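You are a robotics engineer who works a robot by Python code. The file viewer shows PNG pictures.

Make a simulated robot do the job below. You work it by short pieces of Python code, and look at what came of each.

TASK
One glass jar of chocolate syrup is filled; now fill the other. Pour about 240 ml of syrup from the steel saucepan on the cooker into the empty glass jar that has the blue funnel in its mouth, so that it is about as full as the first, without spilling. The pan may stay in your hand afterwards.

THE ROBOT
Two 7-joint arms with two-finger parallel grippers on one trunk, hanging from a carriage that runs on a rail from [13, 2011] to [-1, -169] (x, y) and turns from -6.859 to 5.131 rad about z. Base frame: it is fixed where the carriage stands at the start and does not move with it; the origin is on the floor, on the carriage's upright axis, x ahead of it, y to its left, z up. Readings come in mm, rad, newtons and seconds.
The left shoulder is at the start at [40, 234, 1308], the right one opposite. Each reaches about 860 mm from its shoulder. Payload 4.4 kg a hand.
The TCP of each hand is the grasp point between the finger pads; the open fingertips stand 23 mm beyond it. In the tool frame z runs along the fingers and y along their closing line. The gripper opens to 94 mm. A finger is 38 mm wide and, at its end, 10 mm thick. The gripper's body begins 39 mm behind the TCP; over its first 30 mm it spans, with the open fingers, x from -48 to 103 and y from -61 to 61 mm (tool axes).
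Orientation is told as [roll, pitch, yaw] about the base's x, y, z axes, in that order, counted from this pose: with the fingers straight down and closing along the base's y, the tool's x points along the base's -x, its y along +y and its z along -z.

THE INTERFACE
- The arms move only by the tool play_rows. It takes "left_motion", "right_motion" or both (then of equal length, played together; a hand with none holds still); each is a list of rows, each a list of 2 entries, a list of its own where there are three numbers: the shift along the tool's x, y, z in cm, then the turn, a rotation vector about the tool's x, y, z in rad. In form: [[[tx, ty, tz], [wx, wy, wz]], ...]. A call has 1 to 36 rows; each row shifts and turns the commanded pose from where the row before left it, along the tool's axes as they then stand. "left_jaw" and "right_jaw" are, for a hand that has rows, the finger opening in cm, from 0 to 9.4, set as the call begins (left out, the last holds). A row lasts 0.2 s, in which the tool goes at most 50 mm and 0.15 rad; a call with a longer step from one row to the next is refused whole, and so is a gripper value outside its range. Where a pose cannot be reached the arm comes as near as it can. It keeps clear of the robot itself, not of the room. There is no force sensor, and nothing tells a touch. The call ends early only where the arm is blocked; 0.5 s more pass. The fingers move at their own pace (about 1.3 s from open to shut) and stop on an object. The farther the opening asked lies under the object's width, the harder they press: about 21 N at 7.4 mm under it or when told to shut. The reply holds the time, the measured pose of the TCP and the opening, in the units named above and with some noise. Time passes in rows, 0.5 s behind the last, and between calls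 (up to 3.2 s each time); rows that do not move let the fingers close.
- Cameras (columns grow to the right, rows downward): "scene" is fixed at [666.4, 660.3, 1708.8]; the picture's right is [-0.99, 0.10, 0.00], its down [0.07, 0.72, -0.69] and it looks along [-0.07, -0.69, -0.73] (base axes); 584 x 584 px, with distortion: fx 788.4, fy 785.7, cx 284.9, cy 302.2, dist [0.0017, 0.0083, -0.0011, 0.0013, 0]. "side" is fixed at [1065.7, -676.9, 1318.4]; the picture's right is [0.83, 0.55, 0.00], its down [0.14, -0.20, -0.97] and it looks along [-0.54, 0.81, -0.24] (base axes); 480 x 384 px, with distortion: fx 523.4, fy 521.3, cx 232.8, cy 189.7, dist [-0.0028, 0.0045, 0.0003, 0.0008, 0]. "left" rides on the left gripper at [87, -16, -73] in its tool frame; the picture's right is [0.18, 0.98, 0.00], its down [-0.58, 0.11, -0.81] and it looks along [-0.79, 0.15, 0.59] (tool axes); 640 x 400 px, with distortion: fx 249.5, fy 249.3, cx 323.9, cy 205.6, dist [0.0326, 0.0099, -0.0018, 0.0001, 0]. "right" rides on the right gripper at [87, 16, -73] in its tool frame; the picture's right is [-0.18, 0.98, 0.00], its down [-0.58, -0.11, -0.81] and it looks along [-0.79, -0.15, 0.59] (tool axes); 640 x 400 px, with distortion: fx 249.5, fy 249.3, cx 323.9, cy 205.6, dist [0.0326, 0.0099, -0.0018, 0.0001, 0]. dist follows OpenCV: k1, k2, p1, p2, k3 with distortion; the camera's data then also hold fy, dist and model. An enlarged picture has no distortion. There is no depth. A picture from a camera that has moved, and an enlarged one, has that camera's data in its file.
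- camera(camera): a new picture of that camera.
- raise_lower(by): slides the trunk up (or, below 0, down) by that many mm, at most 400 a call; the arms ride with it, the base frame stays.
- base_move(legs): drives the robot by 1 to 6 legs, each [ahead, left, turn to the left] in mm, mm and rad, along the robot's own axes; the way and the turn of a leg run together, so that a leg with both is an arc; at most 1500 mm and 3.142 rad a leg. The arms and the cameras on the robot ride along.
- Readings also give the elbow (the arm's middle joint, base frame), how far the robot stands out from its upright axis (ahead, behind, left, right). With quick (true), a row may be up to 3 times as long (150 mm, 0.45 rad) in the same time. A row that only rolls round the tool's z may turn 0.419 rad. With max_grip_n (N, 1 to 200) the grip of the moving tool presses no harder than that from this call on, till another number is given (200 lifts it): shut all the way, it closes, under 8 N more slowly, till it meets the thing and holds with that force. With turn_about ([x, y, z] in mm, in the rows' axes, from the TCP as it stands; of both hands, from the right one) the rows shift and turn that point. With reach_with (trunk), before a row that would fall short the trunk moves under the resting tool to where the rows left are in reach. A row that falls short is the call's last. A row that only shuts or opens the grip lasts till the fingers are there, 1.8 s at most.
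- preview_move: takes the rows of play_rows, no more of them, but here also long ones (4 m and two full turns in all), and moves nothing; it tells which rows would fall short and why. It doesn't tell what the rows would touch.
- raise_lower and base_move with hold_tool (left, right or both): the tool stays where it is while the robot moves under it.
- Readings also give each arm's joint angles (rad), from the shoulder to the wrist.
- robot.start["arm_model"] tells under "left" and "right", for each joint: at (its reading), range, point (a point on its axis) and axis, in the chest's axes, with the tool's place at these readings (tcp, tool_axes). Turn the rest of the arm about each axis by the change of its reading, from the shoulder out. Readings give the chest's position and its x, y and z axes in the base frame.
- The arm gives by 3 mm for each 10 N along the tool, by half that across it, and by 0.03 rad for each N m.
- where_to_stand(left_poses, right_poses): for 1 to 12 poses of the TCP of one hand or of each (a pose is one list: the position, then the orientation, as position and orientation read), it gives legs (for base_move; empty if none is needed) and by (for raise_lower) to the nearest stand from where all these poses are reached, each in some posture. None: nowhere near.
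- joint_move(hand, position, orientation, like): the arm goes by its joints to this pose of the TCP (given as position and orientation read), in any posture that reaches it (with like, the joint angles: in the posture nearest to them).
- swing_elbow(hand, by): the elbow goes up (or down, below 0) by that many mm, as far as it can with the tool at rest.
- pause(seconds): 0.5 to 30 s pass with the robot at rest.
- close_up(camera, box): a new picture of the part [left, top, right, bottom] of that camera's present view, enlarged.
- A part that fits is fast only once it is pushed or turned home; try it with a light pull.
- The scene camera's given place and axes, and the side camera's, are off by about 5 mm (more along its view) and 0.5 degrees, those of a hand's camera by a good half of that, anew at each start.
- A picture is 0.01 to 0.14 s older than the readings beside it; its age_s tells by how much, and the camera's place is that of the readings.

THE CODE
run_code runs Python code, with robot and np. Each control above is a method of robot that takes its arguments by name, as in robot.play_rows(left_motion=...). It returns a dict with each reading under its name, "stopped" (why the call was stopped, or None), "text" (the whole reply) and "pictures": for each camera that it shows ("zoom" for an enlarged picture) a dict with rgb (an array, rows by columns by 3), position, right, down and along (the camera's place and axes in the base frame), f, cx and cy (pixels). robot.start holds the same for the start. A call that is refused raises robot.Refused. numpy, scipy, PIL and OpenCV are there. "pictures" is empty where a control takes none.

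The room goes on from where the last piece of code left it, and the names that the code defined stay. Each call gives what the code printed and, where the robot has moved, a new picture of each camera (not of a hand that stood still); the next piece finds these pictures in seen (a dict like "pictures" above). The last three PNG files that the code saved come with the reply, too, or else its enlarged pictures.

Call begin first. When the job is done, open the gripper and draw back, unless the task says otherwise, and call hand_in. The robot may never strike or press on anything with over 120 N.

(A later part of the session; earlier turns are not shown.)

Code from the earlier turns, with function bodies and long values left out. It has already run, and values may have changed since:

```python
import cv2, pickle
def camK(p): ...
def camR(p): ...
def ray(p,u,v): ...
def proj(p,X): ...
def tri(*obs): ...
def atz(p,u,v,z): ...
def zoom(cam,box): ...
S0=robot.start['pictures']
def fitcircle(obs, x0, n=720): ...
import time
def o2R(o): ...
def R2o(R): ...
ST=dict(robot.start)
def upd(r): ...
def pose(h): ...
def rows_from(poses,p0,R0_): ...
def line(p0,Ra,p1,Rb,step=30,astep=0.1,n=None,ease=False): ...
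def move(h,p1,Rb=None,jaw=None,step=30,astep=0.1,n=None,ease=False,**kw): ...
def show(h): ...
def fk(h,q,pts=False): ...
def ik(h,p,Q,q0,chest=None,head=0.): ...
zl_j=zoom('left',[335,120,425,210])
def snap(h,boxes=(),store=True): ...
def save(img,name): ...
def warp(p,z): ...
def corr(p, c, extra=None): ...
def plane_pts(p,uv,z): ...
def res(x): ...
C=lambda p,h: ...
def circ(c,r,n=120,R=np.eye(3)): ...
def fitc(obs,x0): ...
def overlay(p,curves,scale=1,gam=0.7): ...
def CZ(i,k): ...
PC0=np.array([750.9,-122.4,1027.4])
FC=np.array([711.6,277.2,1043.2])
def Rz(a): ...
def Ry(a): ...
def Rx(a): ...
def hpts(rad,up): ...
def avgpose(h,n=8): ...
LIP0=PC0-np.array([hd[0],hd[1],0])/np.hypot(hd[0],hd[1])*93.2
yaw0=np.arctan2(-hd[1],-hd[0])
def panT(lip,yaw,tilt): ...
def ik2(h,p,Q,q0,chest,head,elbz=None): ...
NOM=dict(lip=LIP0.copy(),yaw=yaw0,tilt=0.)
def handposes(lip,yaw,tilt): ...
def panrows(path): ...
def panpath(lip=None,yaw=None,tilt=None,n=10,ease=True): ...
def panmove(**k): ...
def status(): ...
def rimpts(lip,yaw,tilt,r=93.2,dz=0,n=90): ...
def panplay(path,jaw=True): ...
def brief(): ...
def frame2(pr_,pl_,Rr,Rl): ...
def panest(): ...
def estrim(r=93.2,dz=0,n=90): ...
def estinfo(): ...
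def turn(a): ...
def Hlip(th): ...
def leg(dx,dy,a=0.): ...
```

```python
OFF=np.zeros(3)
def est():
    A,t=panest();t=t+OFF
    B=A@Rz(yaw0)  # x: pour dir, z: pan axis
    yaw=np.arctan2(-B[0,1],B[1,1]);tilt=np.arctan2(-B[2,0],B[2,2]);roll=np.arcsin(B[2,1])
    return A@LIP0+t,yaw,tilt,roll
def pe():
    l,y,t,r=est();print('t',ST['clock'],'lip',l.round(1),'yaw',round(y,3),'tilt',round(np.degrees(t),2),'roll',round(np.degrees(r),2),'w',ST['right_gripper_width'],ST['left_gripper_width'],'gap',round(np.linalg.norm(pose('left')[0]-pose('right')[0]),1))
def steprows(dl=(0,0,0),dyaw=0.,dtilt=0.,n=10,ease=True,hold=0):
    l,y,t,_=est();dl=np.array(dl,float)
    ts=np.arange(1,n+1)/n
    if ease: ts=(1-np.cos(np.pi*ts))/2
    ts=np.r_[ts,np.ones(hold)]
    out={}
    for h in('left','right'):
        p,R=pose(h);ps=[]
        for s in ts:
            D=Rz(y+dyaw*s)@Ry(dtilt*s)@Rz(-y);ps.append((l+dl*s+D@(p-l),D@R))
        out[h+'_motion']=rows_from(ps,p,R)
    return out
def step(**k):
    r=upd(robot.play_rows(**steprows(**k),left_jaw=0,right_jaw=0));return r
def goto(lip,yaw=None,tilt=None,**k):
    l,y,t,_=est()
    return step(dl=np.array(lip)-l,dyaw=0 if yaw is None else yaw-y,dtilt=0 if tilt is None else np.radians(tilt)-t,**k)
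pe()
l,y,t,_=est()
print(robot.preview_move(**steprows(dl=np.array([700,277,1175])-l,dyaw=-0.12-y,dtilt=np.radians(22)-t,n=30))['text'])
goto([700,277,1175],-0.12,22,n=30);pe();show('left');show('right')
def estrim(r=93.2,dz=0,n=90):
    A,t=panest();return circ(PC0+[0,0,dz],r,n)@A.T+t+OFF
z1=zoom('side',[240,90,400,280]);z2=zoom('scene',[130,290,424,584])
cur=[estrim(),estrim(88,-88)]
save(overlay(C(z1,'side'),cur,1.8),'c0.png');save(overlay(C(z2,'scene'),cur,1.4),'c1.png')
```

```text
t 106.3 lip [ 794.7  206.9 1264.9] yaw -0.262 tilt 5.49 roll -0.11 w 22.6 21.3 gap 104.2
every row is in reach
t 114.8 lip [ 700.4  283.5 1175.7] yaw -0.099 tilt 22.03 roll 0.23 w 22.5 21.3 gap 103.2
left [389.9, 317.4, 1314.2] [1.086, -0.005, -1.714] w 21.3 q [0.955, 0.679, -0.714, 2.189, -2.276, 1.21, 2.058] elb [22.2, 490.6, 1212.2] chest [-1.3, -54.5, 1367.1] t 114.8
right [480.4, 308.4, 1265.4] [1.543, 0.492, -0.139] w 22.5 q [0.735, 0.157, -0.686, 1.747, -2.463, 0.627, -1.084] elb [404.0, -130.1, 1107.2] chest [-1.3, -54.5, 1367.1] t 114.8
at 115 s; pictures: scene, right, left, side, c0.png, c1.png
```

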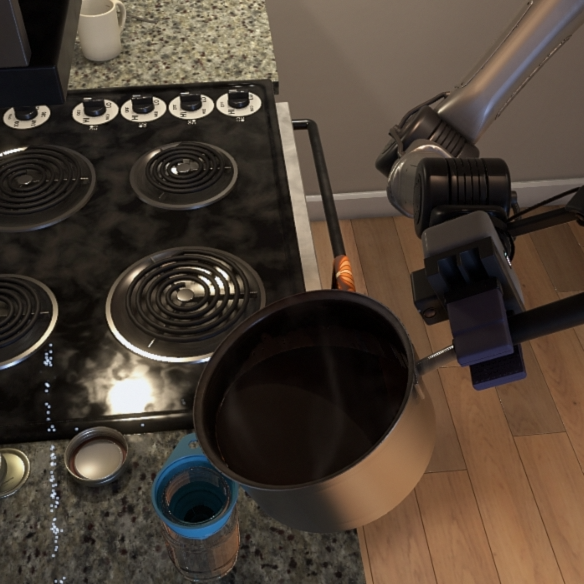

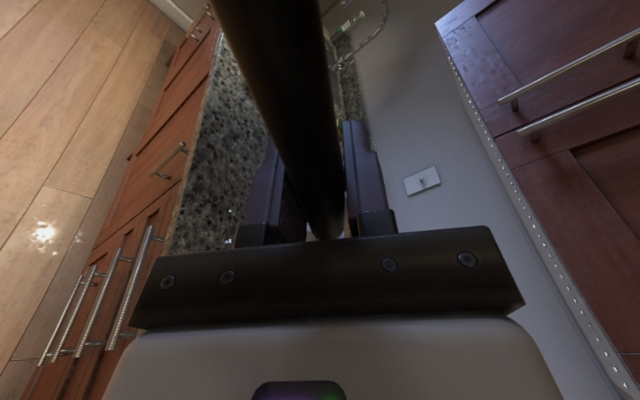

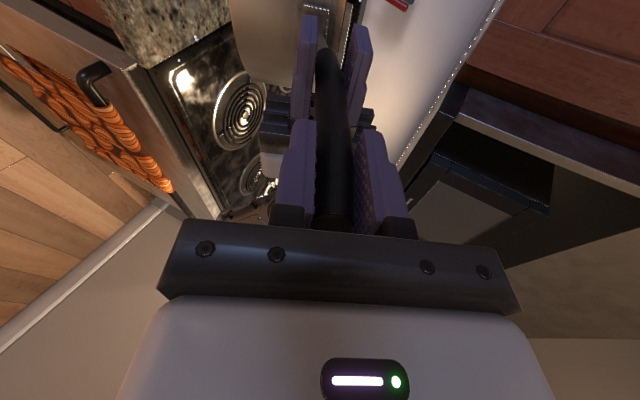

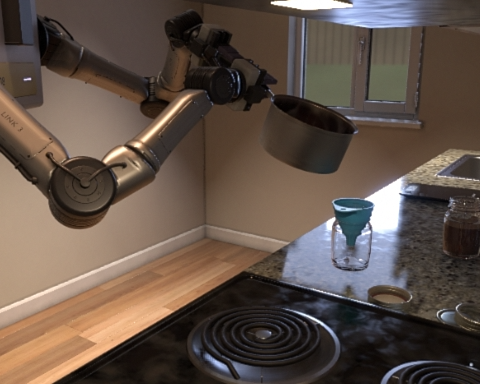

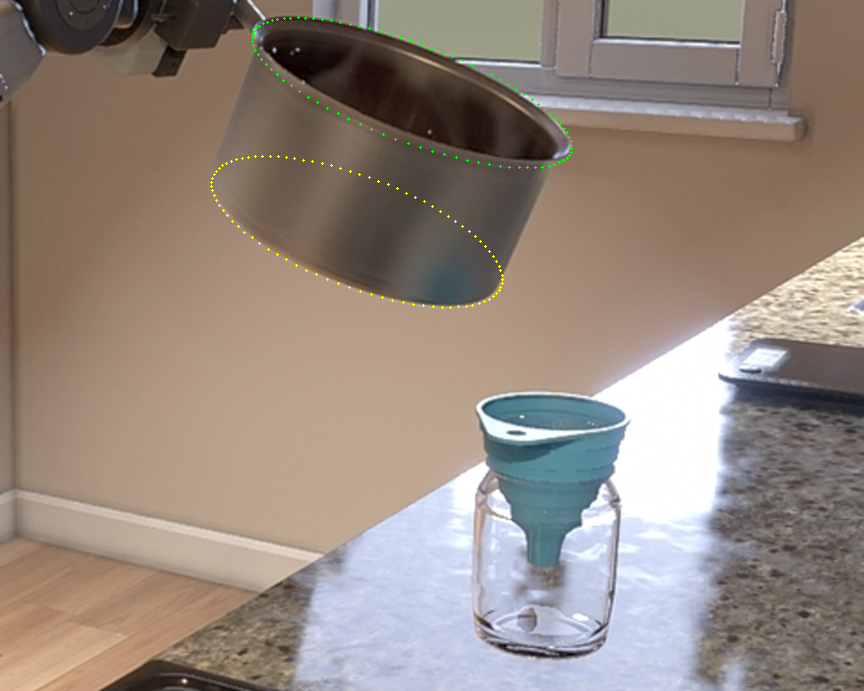

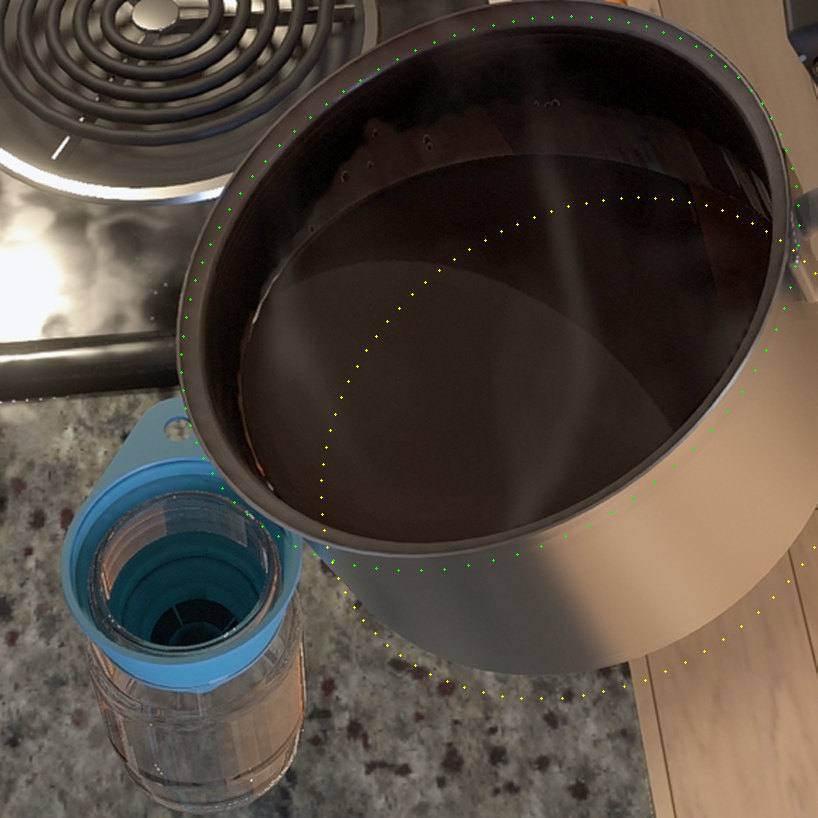

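```python
from scipy.optimize import minimize
from scipy.ndimage import map_coordinates
def pproj(p,X):
    Y=(X-p['position'])@camR(p).T;return np.c_[p['f']*Y[:,0]/Y[:,2]+p['cx'],p['f']*Y[:,1]/Y[:,2]+p['cy']]
def ring(x,r=93.2,dz=0.,n=160):
    B=Rz(x[3])@Ry(x[4])@Rx(x[5]);t=np.linspace(0,2*np.pi,n,endpoint=False)
    return x[:3]+np.c_[r*np.cos(t)-93.2,r*np.sin(t),np.full(n,dz)]@B.T
def grads(p,s):
    g=np.log(p['rgb'].astype('f4')+12);g=cv2.GaussianBlur(g,(0,0),s)
    return cv2.Sobel(g,cv2.CV_32F,1,0)*s/8,cv2.Sobel(g,cv2.CV_32F,0,1)*s/8
def fitrim(views,x0):
    x0=np.array(x0,float)
    def mk(d): return x0+np.r_[d[:3],0,d[3]/100,d[4]/100]
    def score(d,GS):
        x=mk(d);P=ring(x);s=0
        for p,(gx,gy) in zip(views,GS):
            uv=pproj(p,P);tg=np.roll(uv,-1,0)-np.roll(uv,1,0);nn=np.c_[tg[:,1],-tg[:,0]];nn/=np.linalg.norm(nn,axis=1)[:,None]
            a=0
            for c in range(3):
                X=map_coordinates(gx[...,c],uv.T[::-1],order=1);Y=map_coordinates(gy[...,c],uv.T[::-1],order=1)
                a=a+np.maximum(np.abs(X*nn[:,0]+Y*nn[:,1])-np.abs(X*nn[:,1]-Y*nn[:,0]),0)
            s+=np.mean(np.tanh(a/0.25))
        return -s+0.0002*np.sum(d**2)
    G1=[grads(p,2.0) for p in views];G2=[grads(p,1.0) for p in views]
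    rs=np.random.RandomState(0);c=[rs.randn(5)*[3,4,3,1,2] for _ in range(300)];c.sort(key=lambda d:score(d,G1))
    best=[]
    for d in c[:5]:
        for GS,w in((G1,1.),(G2,.5)):
            s=minimize(score,d,args=(GS,),method='Nelder-Mead',options=dict(xatol=.05,fatol=1e-4,initial_simplex=np.vstack([d,d+w*np.eye(5)])));d=s.x
        best.append((s.fun,d))
    best.sort(key=lambda b:b[0]);return mk(best[0][1]),[(round(b[0],3),b[1].round(1)) for b in best[:3]]
def boxof(cam,P,m=10):
    uv=proj(C(S0[cam],cam),P);H,W=S0[cam]['rgb'].shape[:2]
    return [int(max(0,uv[:,0].min()-m)),int(max(0,uv[:,1].min()-m)),int(min(W,uv[:,0].max()+m)),int(min(H,uv[:,1].max()+m))]
def look(savep=True):
    l,y,t,r=est();x0=np.r_[l,y,t,r]
    P=np.vstack([ring(x0),circ(FC,42)])
    a=C(zoom('side',boxof('side',P)),'side');b=C(zoom('scene',boxof('scene',P,15)),'scene')
    x,info=fitrim([a,b],x0);Q=ring(x,n=1440);low=Q[Q[:,2].argmin()]
    print('fit lip',x[:3].round(1),'low',low.round(1),'tilt',np.degrees(x[4]).round(2),'roll',np.degrees(x[5]).round(2),info)
    if savep:
        cur=[ring(x,n=60),ring(x,88,-88,60),circ(FC,40.7,40)]
        save(overlay(a,cur,1.8),'c0.png');save(overlay(b,cur,1.4),'c1.png')
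    return x,low,a,b
t0=time.time();x,low,a,b=look();print(time.time()-t0)
```

```text
fit lip [ 702.1  279.4 1178.7] low [ 702.5  286.7 1178.6] tilt 21.67 roll -1.82 [(np.float64(-1.546), array([ 1.7, -4.1,  3. , -0.6, -3.6])), (np.float64(-1.509), array([ 1.5, -3.6,  2.9, -0.5, -3. ])), (np.float64(-1.508), array([ 1.5, -3.6,  2.8, -0.4, -3. ]))]
4.0968053340911865
at 115 s; pictures: c0.png, c1.png
```

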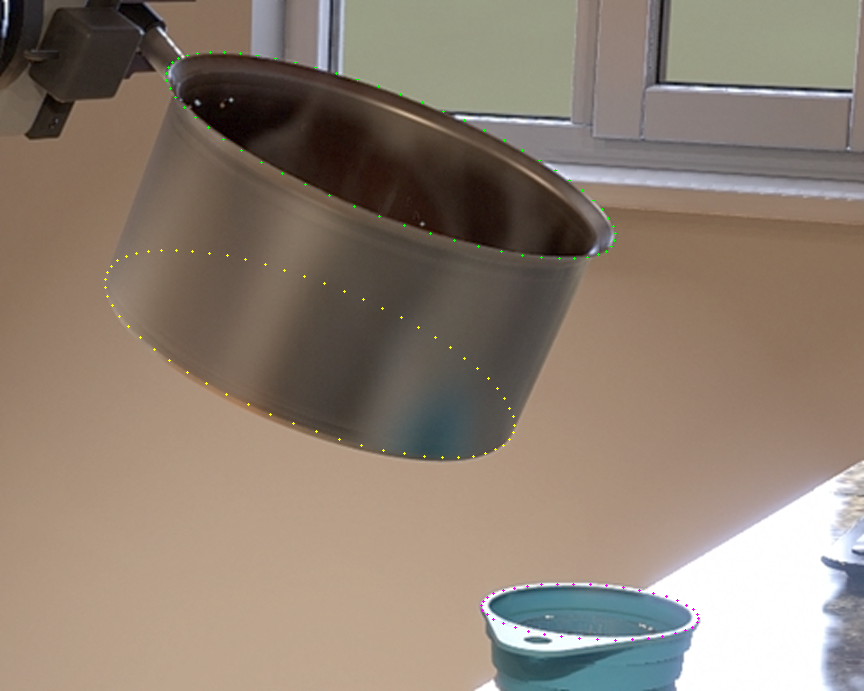

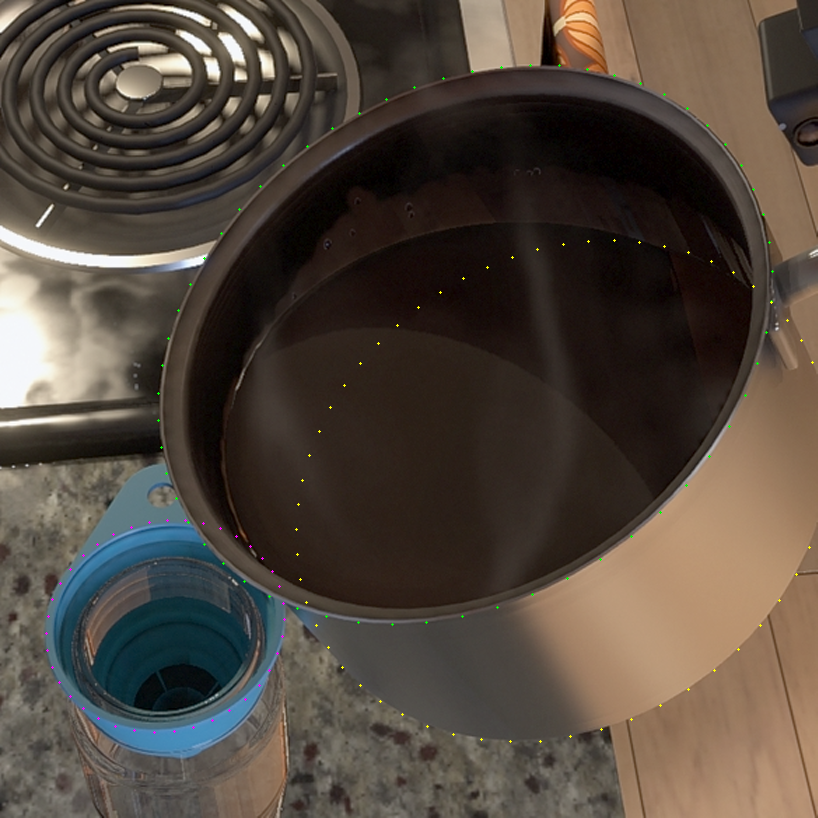

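```python
def wallhit(p,u,v,x,R=87.):
    o,D=ray(p,u,v);B=Rz(x[3])@Ry(x[4])@Rx(x[5]);c=x[:3]-B[:,0]*93.2
    oo=B.T@(o-c);dd=B.T@D;A=dd[:2]@dd[:2];Bq=oo[:2]@dd[:2];Cq=oo[:2]@oo[:2]-R*R
    s=(-Bq+np.sqrt(Bq*Bq-A*Cq))/A;return o+s*D,oo+s*dd
for uv in[(222,450),(240,378),(320,272),(420,232),(540,223),(660,243)]:
    print(uv,*wallhit(b,uv[0]/1.4,uv[1]/1.4,x))
gx,gy=np.meshgrid(np.linspace(-87,87,300),np.linspace(-87,87,300));ins=gx**2+gy**2<87**2;dA=(174/299)**2
def vol(th,below=0.,Hh=87.):
    # level 'below' mm under the lip
    top=-(93.2-gx)*np.tan(th)-below/np.cos(th)
    return np.sum(np.clip(top+Hh,0,None)[ins])*dA/1000
print([(d,round(vol(np.radians(d)))) for d in range(26,66,2)])
print([(k,round(vol(x[4],k))) for k in range(14,32,2)])
sj=C(zoom('side',[430,190,480,262]),'side');sf=C(zoom('side',[316,192,388,277]),'side')
print('jar1',tri((sj,240,40),(C(zl_j,'left'),339,262)))
save(cv2.resize((255*(sj['rgb']/255.)**0.6).astype(np.uint8),None,fx=2,fy=2,interpolation=cv2.INTER_CUBIC),'c0.png')
save(cv2.resize(sf['rgb'],None,fx=2,fy=2,interpolation=cv2.INTER_CUBIC),'c1.png')
```

```text
(222, 450) [ 685.156  283.553 1152.13 ] [ 86.932   3.451 -30.978]
(240, 378) [ 678.398  256.409 1151.033] [ 83.585 -24.135 -34.364]
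(320, 272) [ 650.345  219.615 1154.767] [ 59.65  -63.332 -41.1  ]
(420, 232) [ 616.     204.222 1152.322] [ 30.208 -81.587 -56.014]
(540, 223) [ 575.43   202.494 1149.812] [ -6.225 -86.777 -73.361]
(660, 243) [ 537.666  217.347 1152.394] [-43.469 -75.362 -85.023]
[(26, 987), (28, 894), (30, 807), (32, 728), (34, 657), (36, 592), (38, 534), (40, 481), (42, 432), (44, 389), (46, 349), (48, 312), (50, 279), (52, 248), (54, 220), (56, 194), (58, 170), (60, 148), (62, 127), (64, 108)]
[(14, 830), (16, 779), (18, 728), (20, 679), (22, 630), (24, 583), (26, 538), (28, 494), (30, 451)]
jar1 (array([ 838.459,  450.589, 1049.819]), [18.9, 18.9])
at 115 s; pictures: c0.png, c1.png
```

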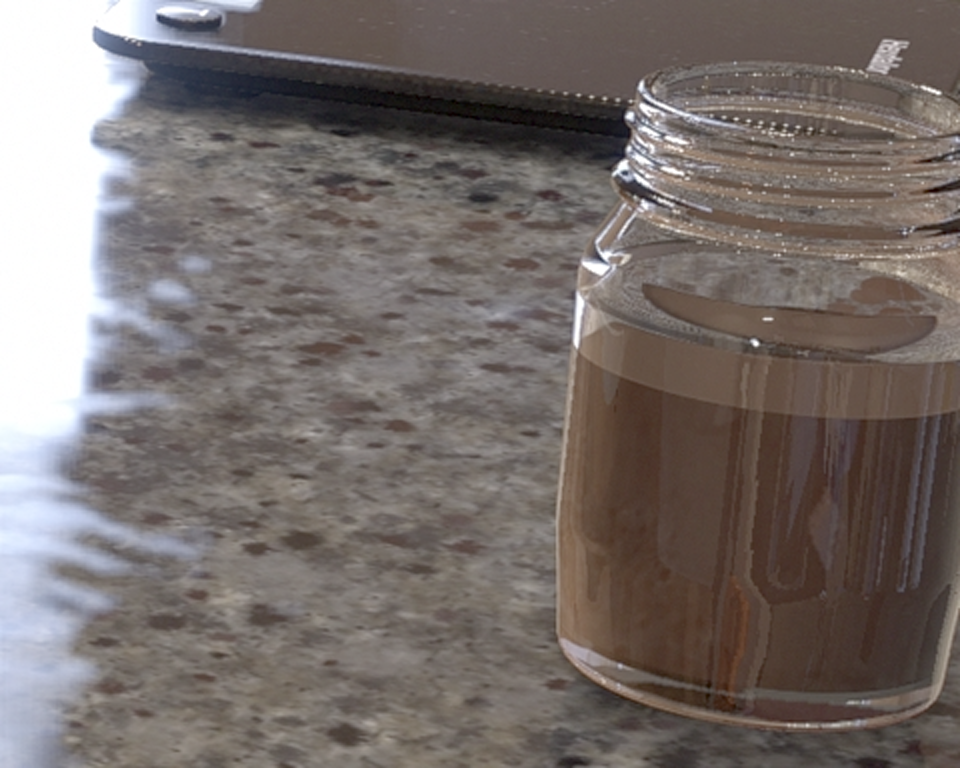

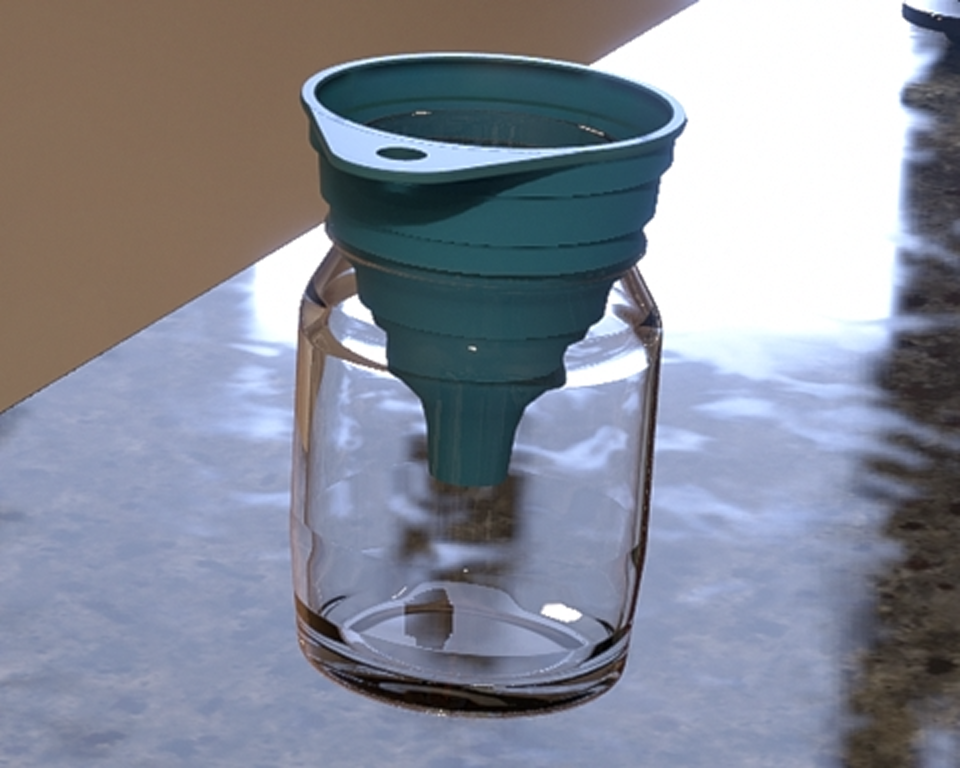

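```python
J1,e_=tri((sj,806/2,103/2),(C(zl_j,'left'),339,262));print(J1,e_)
def cylfront(p,u,v,c,R):
    o,D=ray(p,u,v);oo=o[:2]-c[:2];A=D[:2]@D[:2];B=oo@D[:2];Cq=oo@oo-R*R
    s=(-B-np.sqrt(B*B-A*Cq))/A;return o+s*D
def latdist(p,u,v,c):
    o,D=ray(p,u,v);d=D[:2]/np.linalg.norm(D[:2]);return float(d[0]*(c[1]-o[1])-d[1]*(c[0]-o[0]))
print('radius j1',latdist(sj,561/2,500/2,J1),'j2',latdist(sf,294/2,480/2,FC),latdist(sf,650/2,480/2,FC))
for uv in[(780,413),(850,418),(660,390)]: print('level',cylfront(sj,uv[0]/2,uv[1]/2,J1,36.5))
print('liquid bottom',cylfront(sj,770/2,703/2,J1,36.5),'glass bottom',cylfront(sj,770/2,728/2,J1,36.5),cylfront(sf,465/2,716/2,FC,36.5))
print('spout',cylfront(sf,468/2,486/2,FC,8))
goto([699,274,1125],-0.1,30,n=20);pe()
x,low,a,b=look()
```

```text
[ 882.527  474.299 1032.207] [0.3, 0.3]
radius j1 -36.85743673916093 j2 -38.09480274408435 38.75545867367373
level [889.979 438.568 979.404]
level [901.745 443.268 979.276]
level [867.518 441.028 979.34 ]
liquid bottom [893.872 439.607 920.259] glass bottom [894.356 439.769 915.102] [726.278 243.781 914.774]
spout [714.288 269.665 957.291]
t 119.1 lip [ 697.4  276.5 1124.3] yaw -0.096 tilt 30.07 roll 0.64 w 22.3 21.3 gap 100.6
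fit lip [ 701.5  270.2 1128.2] low [ 701.8  275.1 1128.1] tilt 29.27 roll -1.71 [(np.float64(-1.553), array([ 4.1, -6.3,  3.9, -1.4, -4.1])), (np.float64(-1.553), array([ 4.1, -6.3,  3.9, -1.4, -4.1])), (np.float64(-1.552), array([ 4.1, -6.4,  3.9, -1.5, -4. ]))]
at 120 s; pictures: scene, right, left, side, c0.png, c1.png
```

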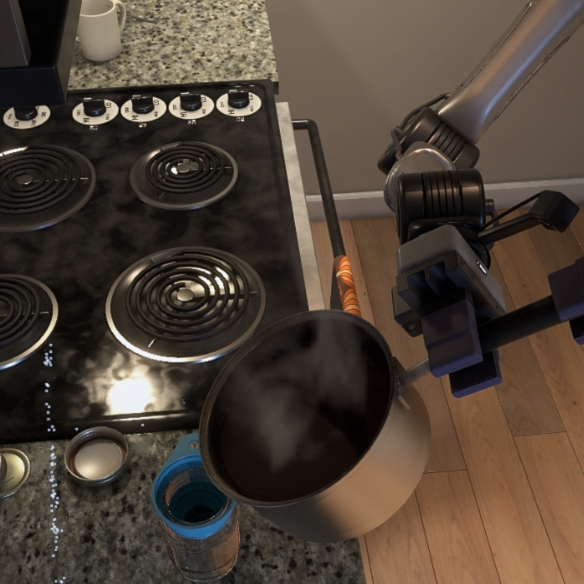

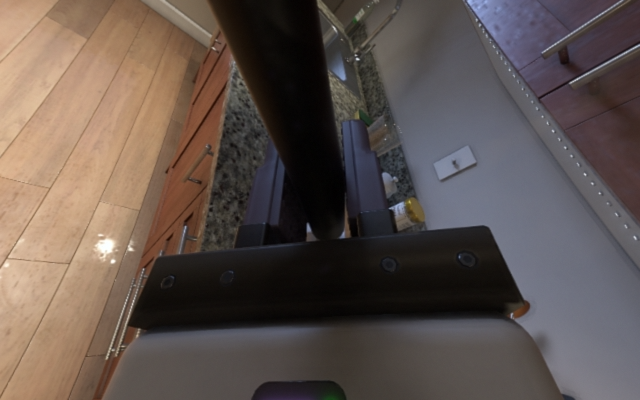

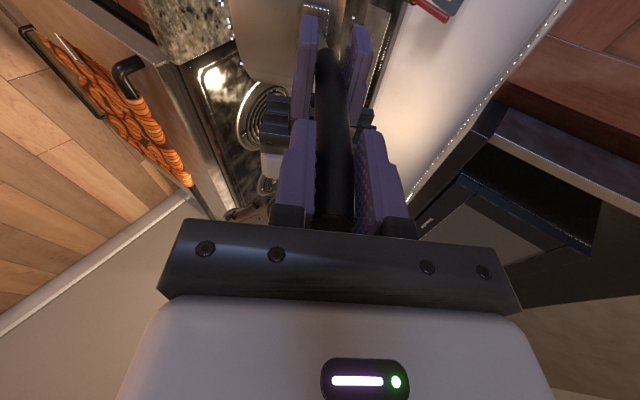

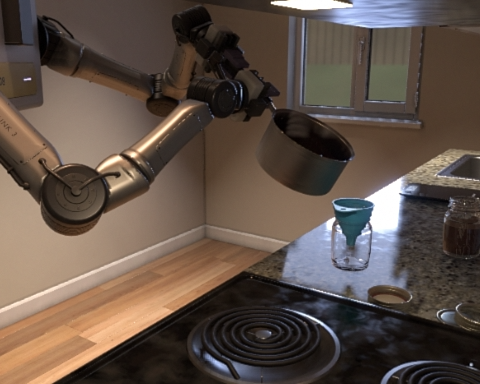

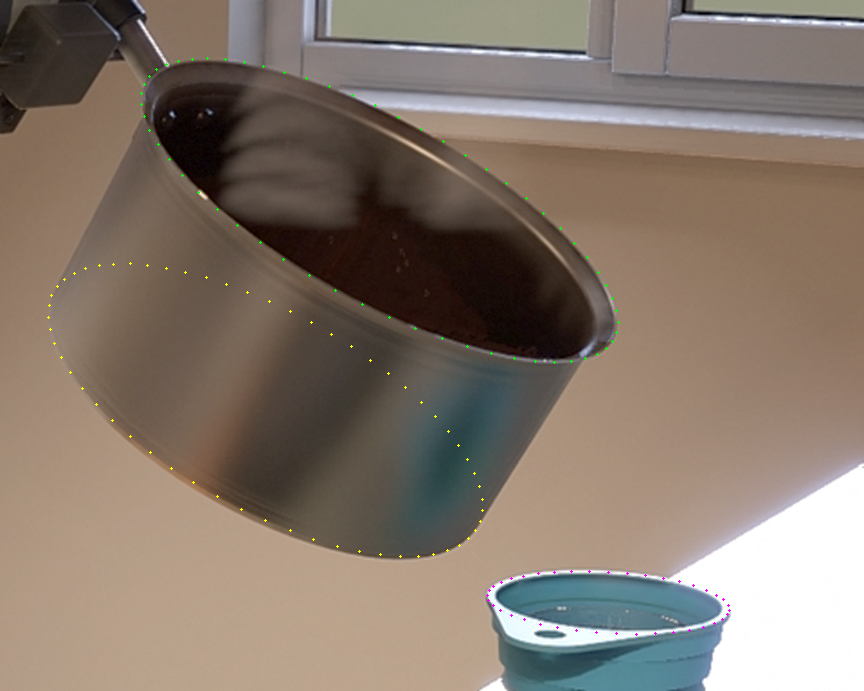

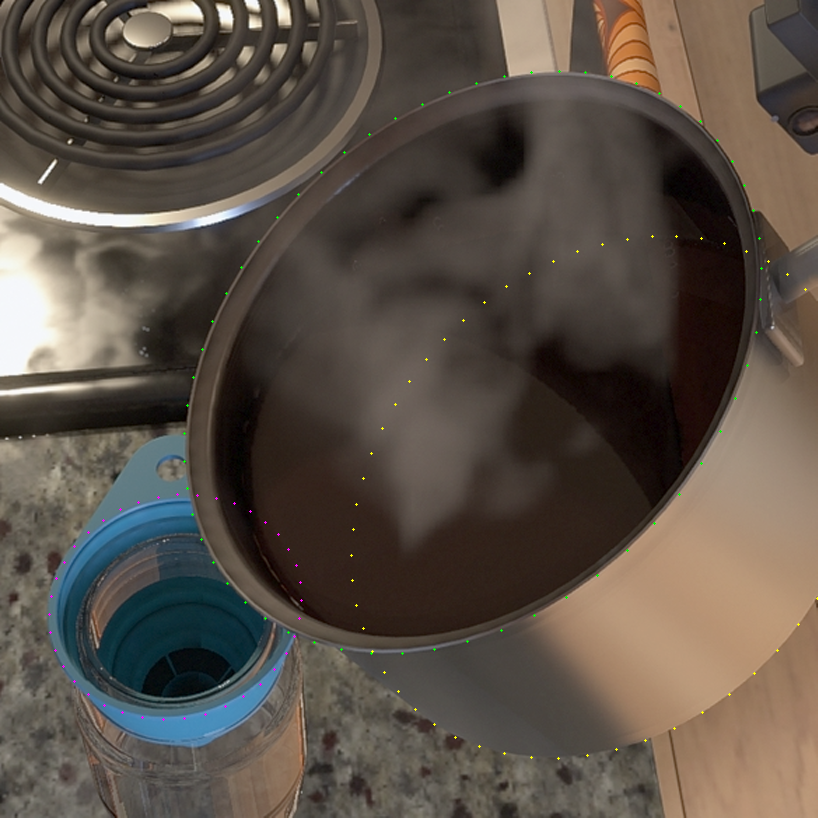

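```python
def clearance(x):
    B=Rz(x[3])@Ry(x[4])@Rx(x[5]);c=x[:3]-B[:,0]*93.2
    P=np.vstack([circ(FC,41,90),circ(FC+[0,-51,0],12,30),circ([FC[0],FC[1],1000],39,60)]);Q=(P-c)@B
    dr=np.hypot(Q[:,0],Q[:,1])-89.5;dz=np.maximum(Q[:,2],-90-Q[:,2])
    return round(float(np.min(np.where((dr>0)&(dz>0),np.hypot(dr,dz),np.maximum(dr,dz)))),1)
l,y,t,r_=est()
step(dl=np.array([700.5,277.5,1101])-low,dtilt=np.radians(35)-x[4],n=16);pe()
x,low,a,b=look();print('clear',clearance(x))
```

```text
t 123.1 lip [ 696.3  279.6 1097.3] yaw -0.096 tilt 35.94 roll 0.69 w 22.3 21.3 gap 101.4
fit lip [ 700.6  271.8 1099.9] low [ 700.8  275.5 1099.8] tilt 35.23 roll -1.65 [(np.float64(-1.666), array([ 4.3, -7.8,  2.6, -1.2, -4.1])), (np.float64(-1.666), array([ 4.3, -7.8,  2.6, -1.2, -4.1])), (np.float64(-1.305), array([ 0.4,  1.3,  0.6, -1.4, -4.1]))]
clear 11.7
at 124 s; pictures: scene, right, left, side, c0.png, c1.png
```

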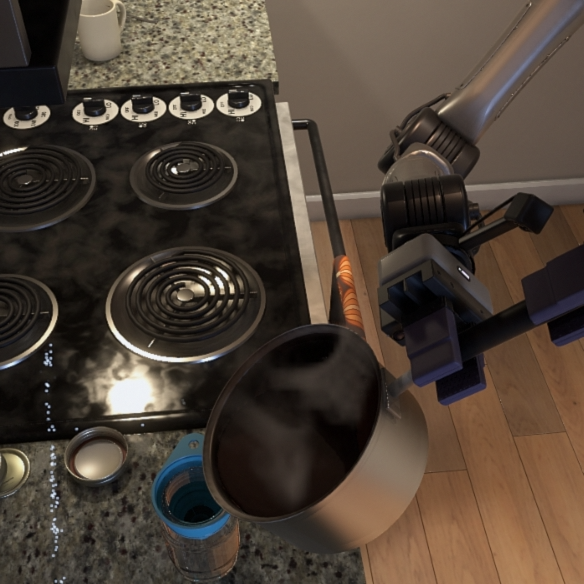

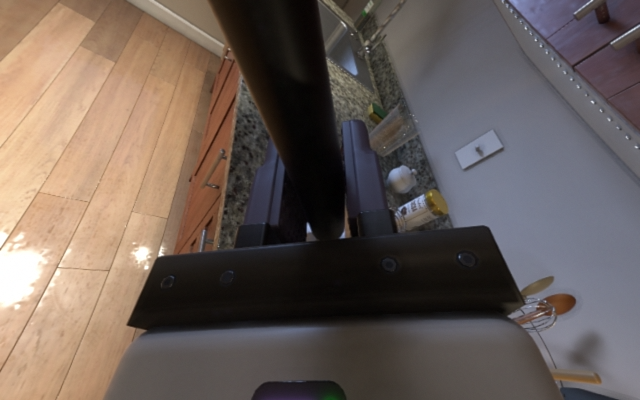

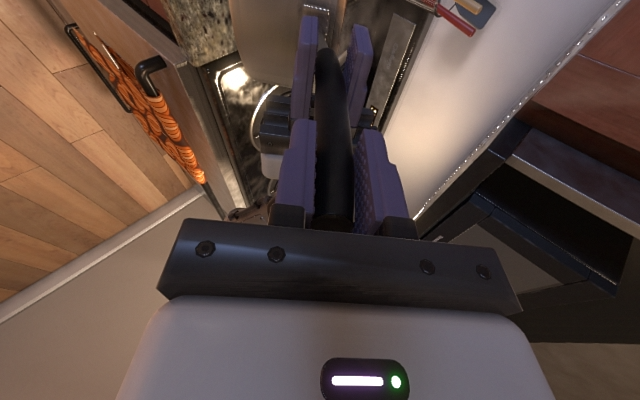

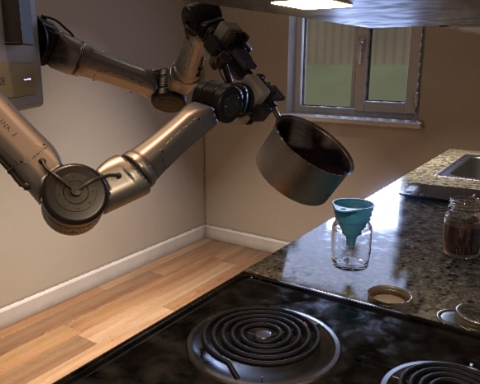

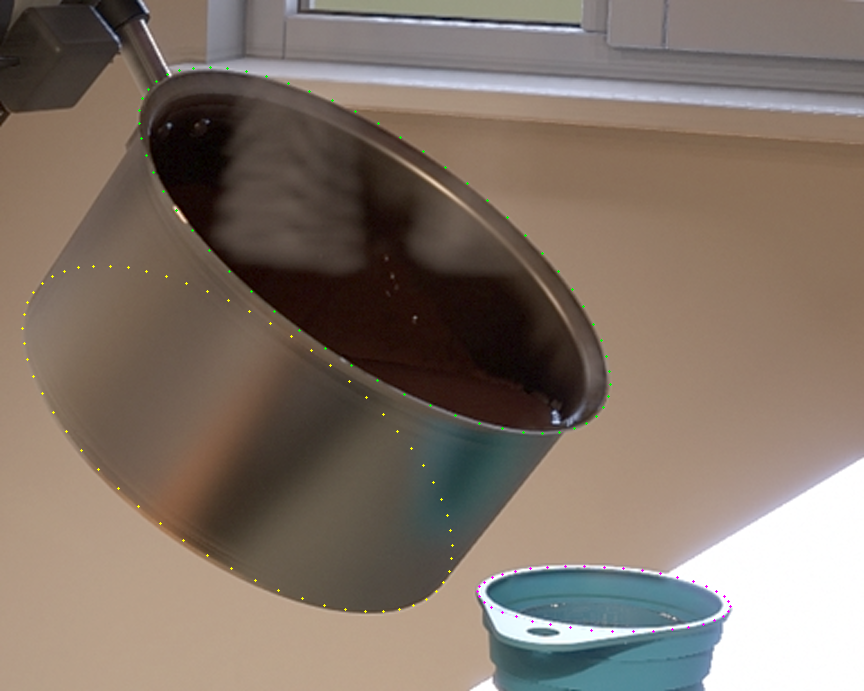

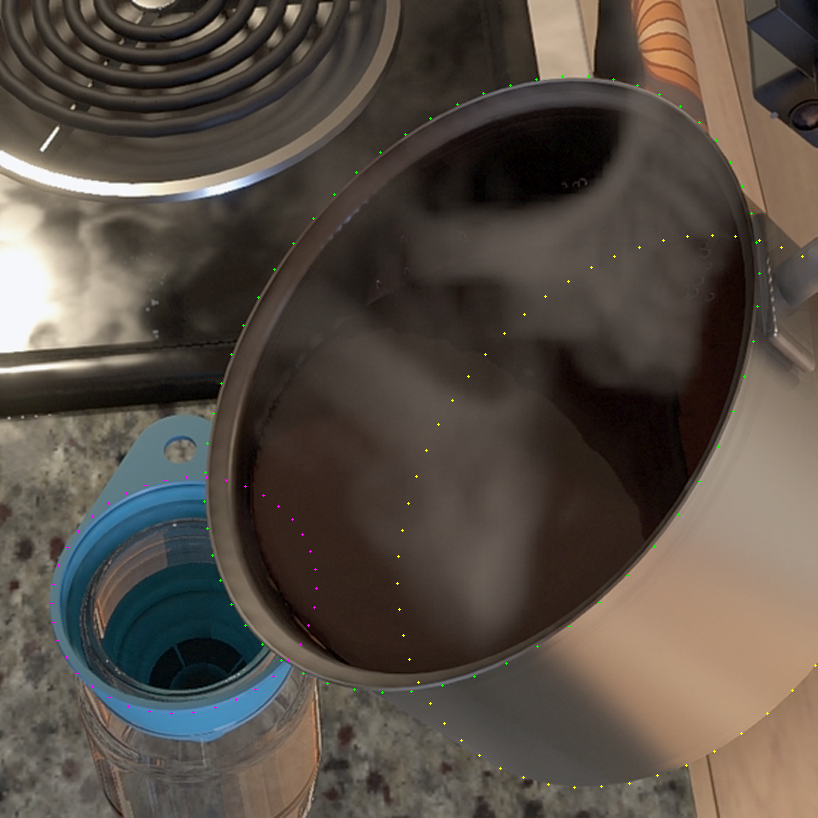

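```python
DOFF=low-est()[0];TOFF=x[4]-est()[2];print(DOFF,np.degrees(TOFF))
SB=[305,160,405,280];CB=[130,425,290,584]
def cur():
    l,y,t,_=est();return l+DOFF,np.degrees(t+TOFF)
def tgt(deg):
    th=np.radians(deg);return np.array([701.,277.2,1043.2+(12.5+30*np.cos(th)-3.7)/np.sin(th)])
def streamw(z,zz=1056):
    xs=np.arange(690,755,0.5);P=np.c_[xs,np.full(len(xs),277.),np.full(len(xs),zz)]
    uv=pproj(z,P);g=map_coordinates(cv2.GaussianBlur(z['rgb'][...,0].astype('f4'),(0,0),0.8),uv.T[::-1],order=1)
    d=g<0.72*np.percentile(g,75)
    return (round(d.sum()*0.5,1),round(float(xs[d].mean()),1) if d.any() else None)
LOG=[]
def obs(scene=False):
    z=C(zoom('side',SB),'side');s=C(zoom('scene',CB),'scene') if scene else None
    p,t=cur();w=streamw(z);LOG.append(dict(t=ST['clock'],tilt=t,p=p,z=z,s=s,w=w))
    print(len(LOG)-1,ST['clock'],'tilt',round(t,2),p.round(1),'stream',w,'w',ST['right_gripper_width'],ST['left_gripper_width']);return w
def tiltby(d,n=4,gain=0.6,ease=False,hold=0):
    p,t=cur();dl=(tgt(t+d)-tgt(t))+gain*(tgt(t)-p)
    return step(dl=dl,dtilt=np.radians(d),n=n,ease=ease,hold=hold)
def sheet(idx,key='z',name='c0.png',crop=None,cols=4,sc=1.0):
    ims=[]
    for i in idx:
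        if LOG[i][key] is None: continue
        im=(255*(LOG[i][key]['rgb']/255.)**0.75).astype(np.uint8)
        if crop: im=im[:,crop[0]:crop[1]]
        im=np.ascontiguousarray(cv2.resize(im,None,fx=sc,fy=sc,interpolation=cv2.INTER_CUBIC))
        cv2.putText(im,f"{i} t{LOG[i]['t']} {LOG[i]['tilt']:.1f}",(3,14),0,0.45,(255,255,0),1);ims.append(im)
    while len(ims)%cols: ims.append(np.zeros_like(ims[0]))
    save(np.vstack([np.hstack(ims[k:k+cols]) for k in range(0,len(ims),cols)]),name)
obs(True)
for k in range(9):
    tiltby(0.8,n=5);w=obs()
    if w[0]>0.9 or cur()[1]>41: break
if w[0]>0.9:
    upd(robot.pause(seconds=0.6));obs(True)
tiltby(-3.5,n=4,ease=True);obs(True)
upd(robot.pause(seconds=1.5));obs(True)
n=len(LOG);sheet(range(max(0,n-8),n),crop=(80,400));sheet(range(n),'s','c1.png',cols=2,sc=0.9)
```

```text
[ 4.521 -4.159  2.535] -0.7090269136949379
0 123.1 tilt 35.23 [ 700.8  275.5 1099.8] stream (np.float64(44.5), 712.0) w 22.3 21.3
1 124.9 tilt 36.4 [ 698.1  271.  1098.4] stream (np.float64(44.5), 712.0) w 22.3 21.3
2 125.9 tilt 36.39 [ 698.1  270.6 1098.5] stream (np.float64(44.5), 712.0) w 22.3 21.3
3 127.2 tilt 32.74 [ 701.1  279.6 1105.8] stream (np.float64(44.5), 712.0) w 22.2 21.3
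4 129.2 tilt 32.79 [ 701.   279.7 1105.6] stream (np.float64(44.5), 712.0) w 22.2 21.3
at 129 s; pictures: scene, right, left, side, c0.png, c1.png
```

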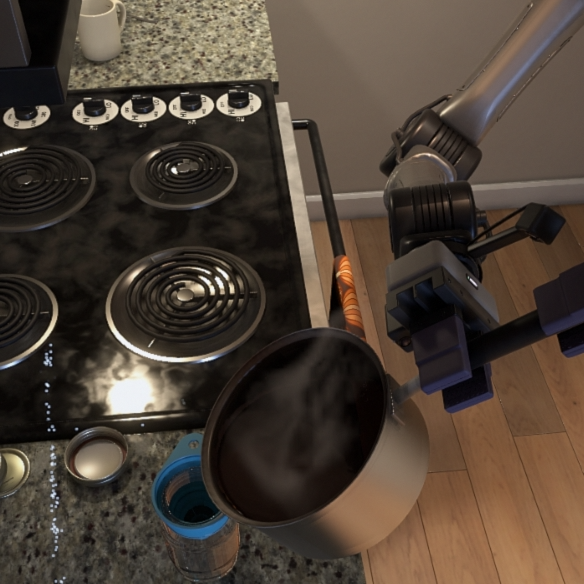

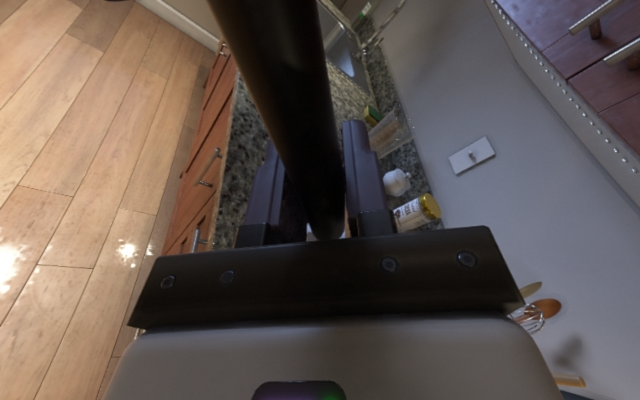

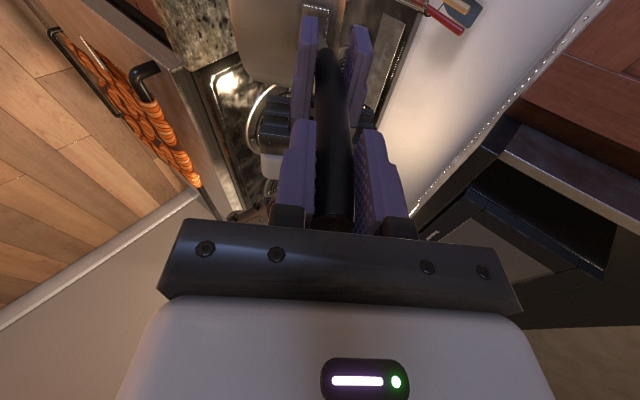

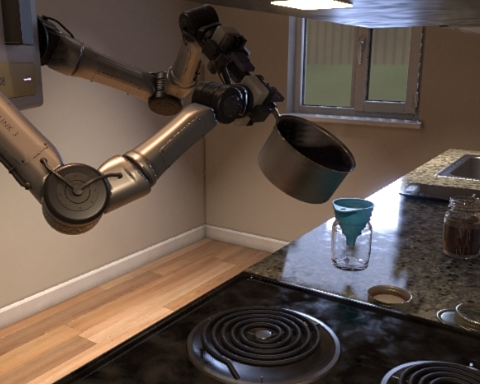

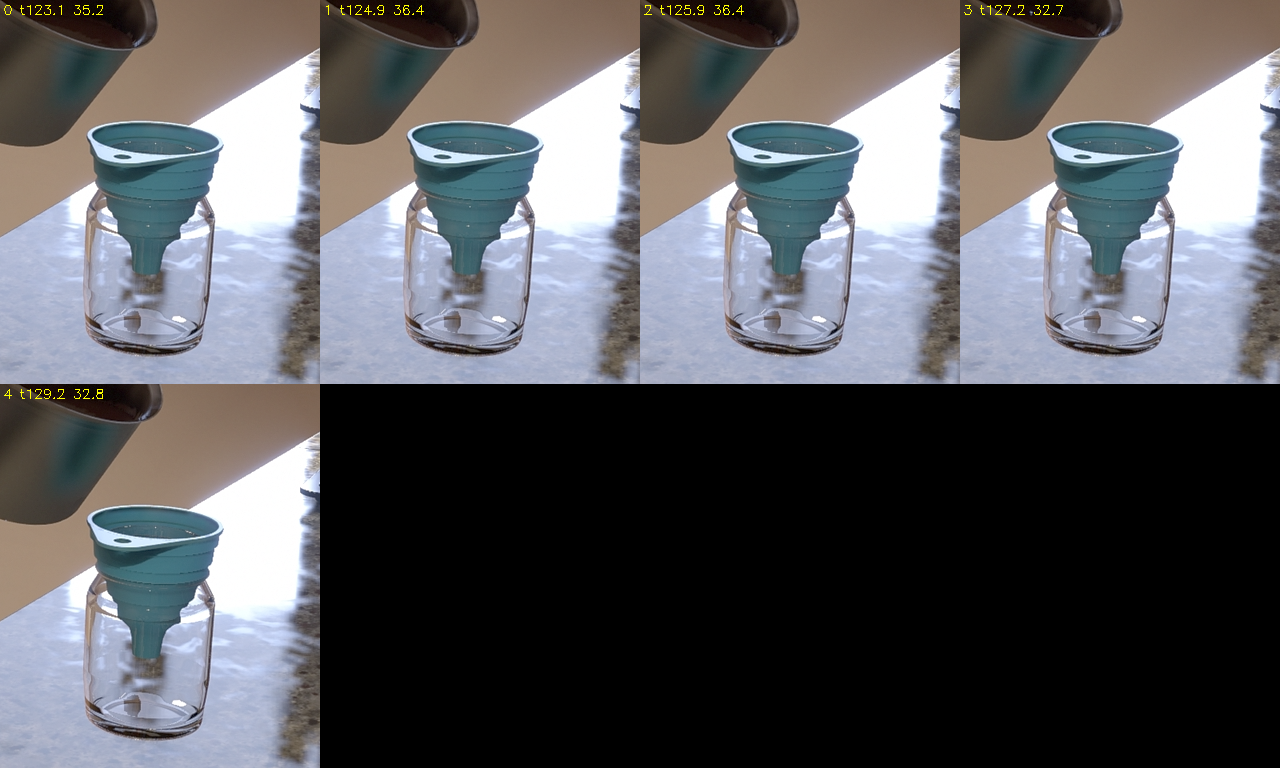

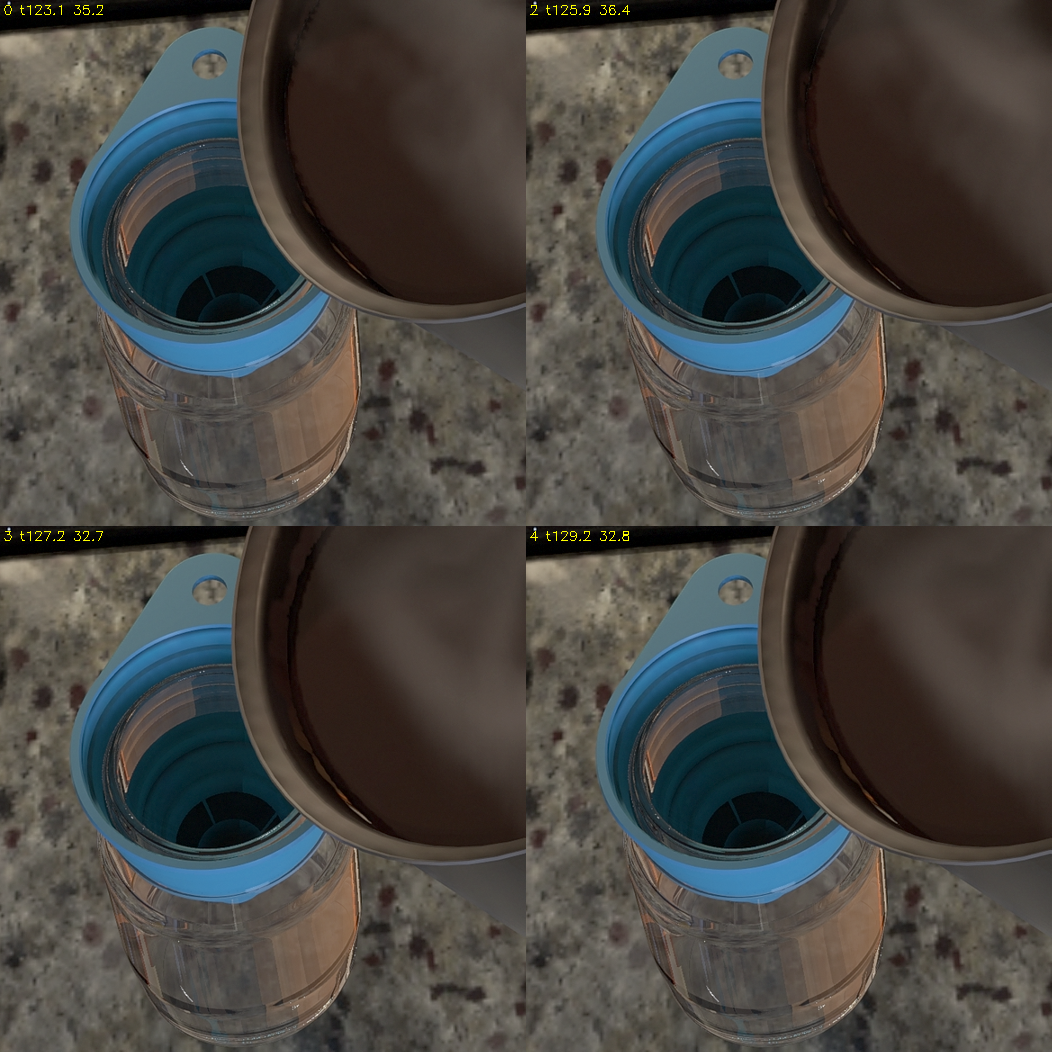

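```python
REF=LOG[4]['z']
def streamw(z,zz=1060):
    xs=np.arange(688,755,0.5);P=np.c_[xs,np.full(len(xs),277.),np.full(len(xs),zz)]
    uv=pproj(z,P);f=lambda im:map_coordinates(cv2.GaussianBlur(im['rgb'][...,0].astype('f4'),(0,0),0.8),uv.T[::-1],order=1)
    q=f(z)/f(REF);d=q<0.78*np.percentile(q,70)
    return (round(float(d.sum()*0.5),1),round(float(xs[d].mean()),1) if d.any() else None)
print([streamw(l['z']) for l in LOG])
n0=len(LOG)
tiltby(3.5,n=8,ease=True,gain=0.5);obs()
for k in range(9):
    tiltby(0.8,n=5,gain=0.35);w=obs()
    if w[0]>0.9 or cur()[1]>41.5: break
upd(robot.pause(seconds=0.6));obs(True)
tiltby(-3.5,n=4,ease=True,gain=0.3);obs(True)
upd(robot.pause(seconds=1.5));obs(True)
n=len(LOG);sheet(range(max(n0,n-8),n),crop=(80,400));sheet(range(n0,n),'s','c1.png',cols=2,sc=0.9)
```

```text
[(0.0, None), (0.0, None), (0.0, None), (0.0, None), (0.0, None)]
5 131.0 tilt 36.08 [ 700.6  273.9 1099.1] stream (0.0, None) w 22.3 21.3
6 132.8 tilt 36.49 [ 704.   276.1 1098.9] stream (0.0, None) w 22.3 21.3
7 134.7 tilt 36.68 [ 704.6  277.7 1099.7] stream (0.0, None) w 22.4 21.3
8 136.4 tilt 37.11 [ 702.7  271.5 1099. ] stream (0.0, None) w 22.5 21.3
9 138.0 tilt 38.98 [ 699.6  278.5 1093.6] stream (0.0, None) w 22.5 21.3
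10 140.0 tilt 39.28 [ 702.2  280.8 1095.4] stream (0.0, None) w 22.5 21.3
11 141.8 tilt 40.47 [ 700.4  279.2 1091. ] stream (0.0, None) w 22.1 21.3
12 143.4 tilt 41.67 [ 699.6  281.5 1089.1] stream (0.0, None) w 22.2 21.3
13 144.4 tilt 41.71 [ 699.9  281.6 1088.9] stream (2.0, 704.2) w 22.2 21.3
14 146.1 tilt 37.71 [ 702.4  277.1 1097.2] stream (0.0, None) w 22.2 21.3
15 148.2 tilt 37.77 [ 702.1  278.1 1097. ] stream (0.0, None) w 22.2 21.3
at 149 s; pictures: scene, right, left, side, c0.png, c1.png
```

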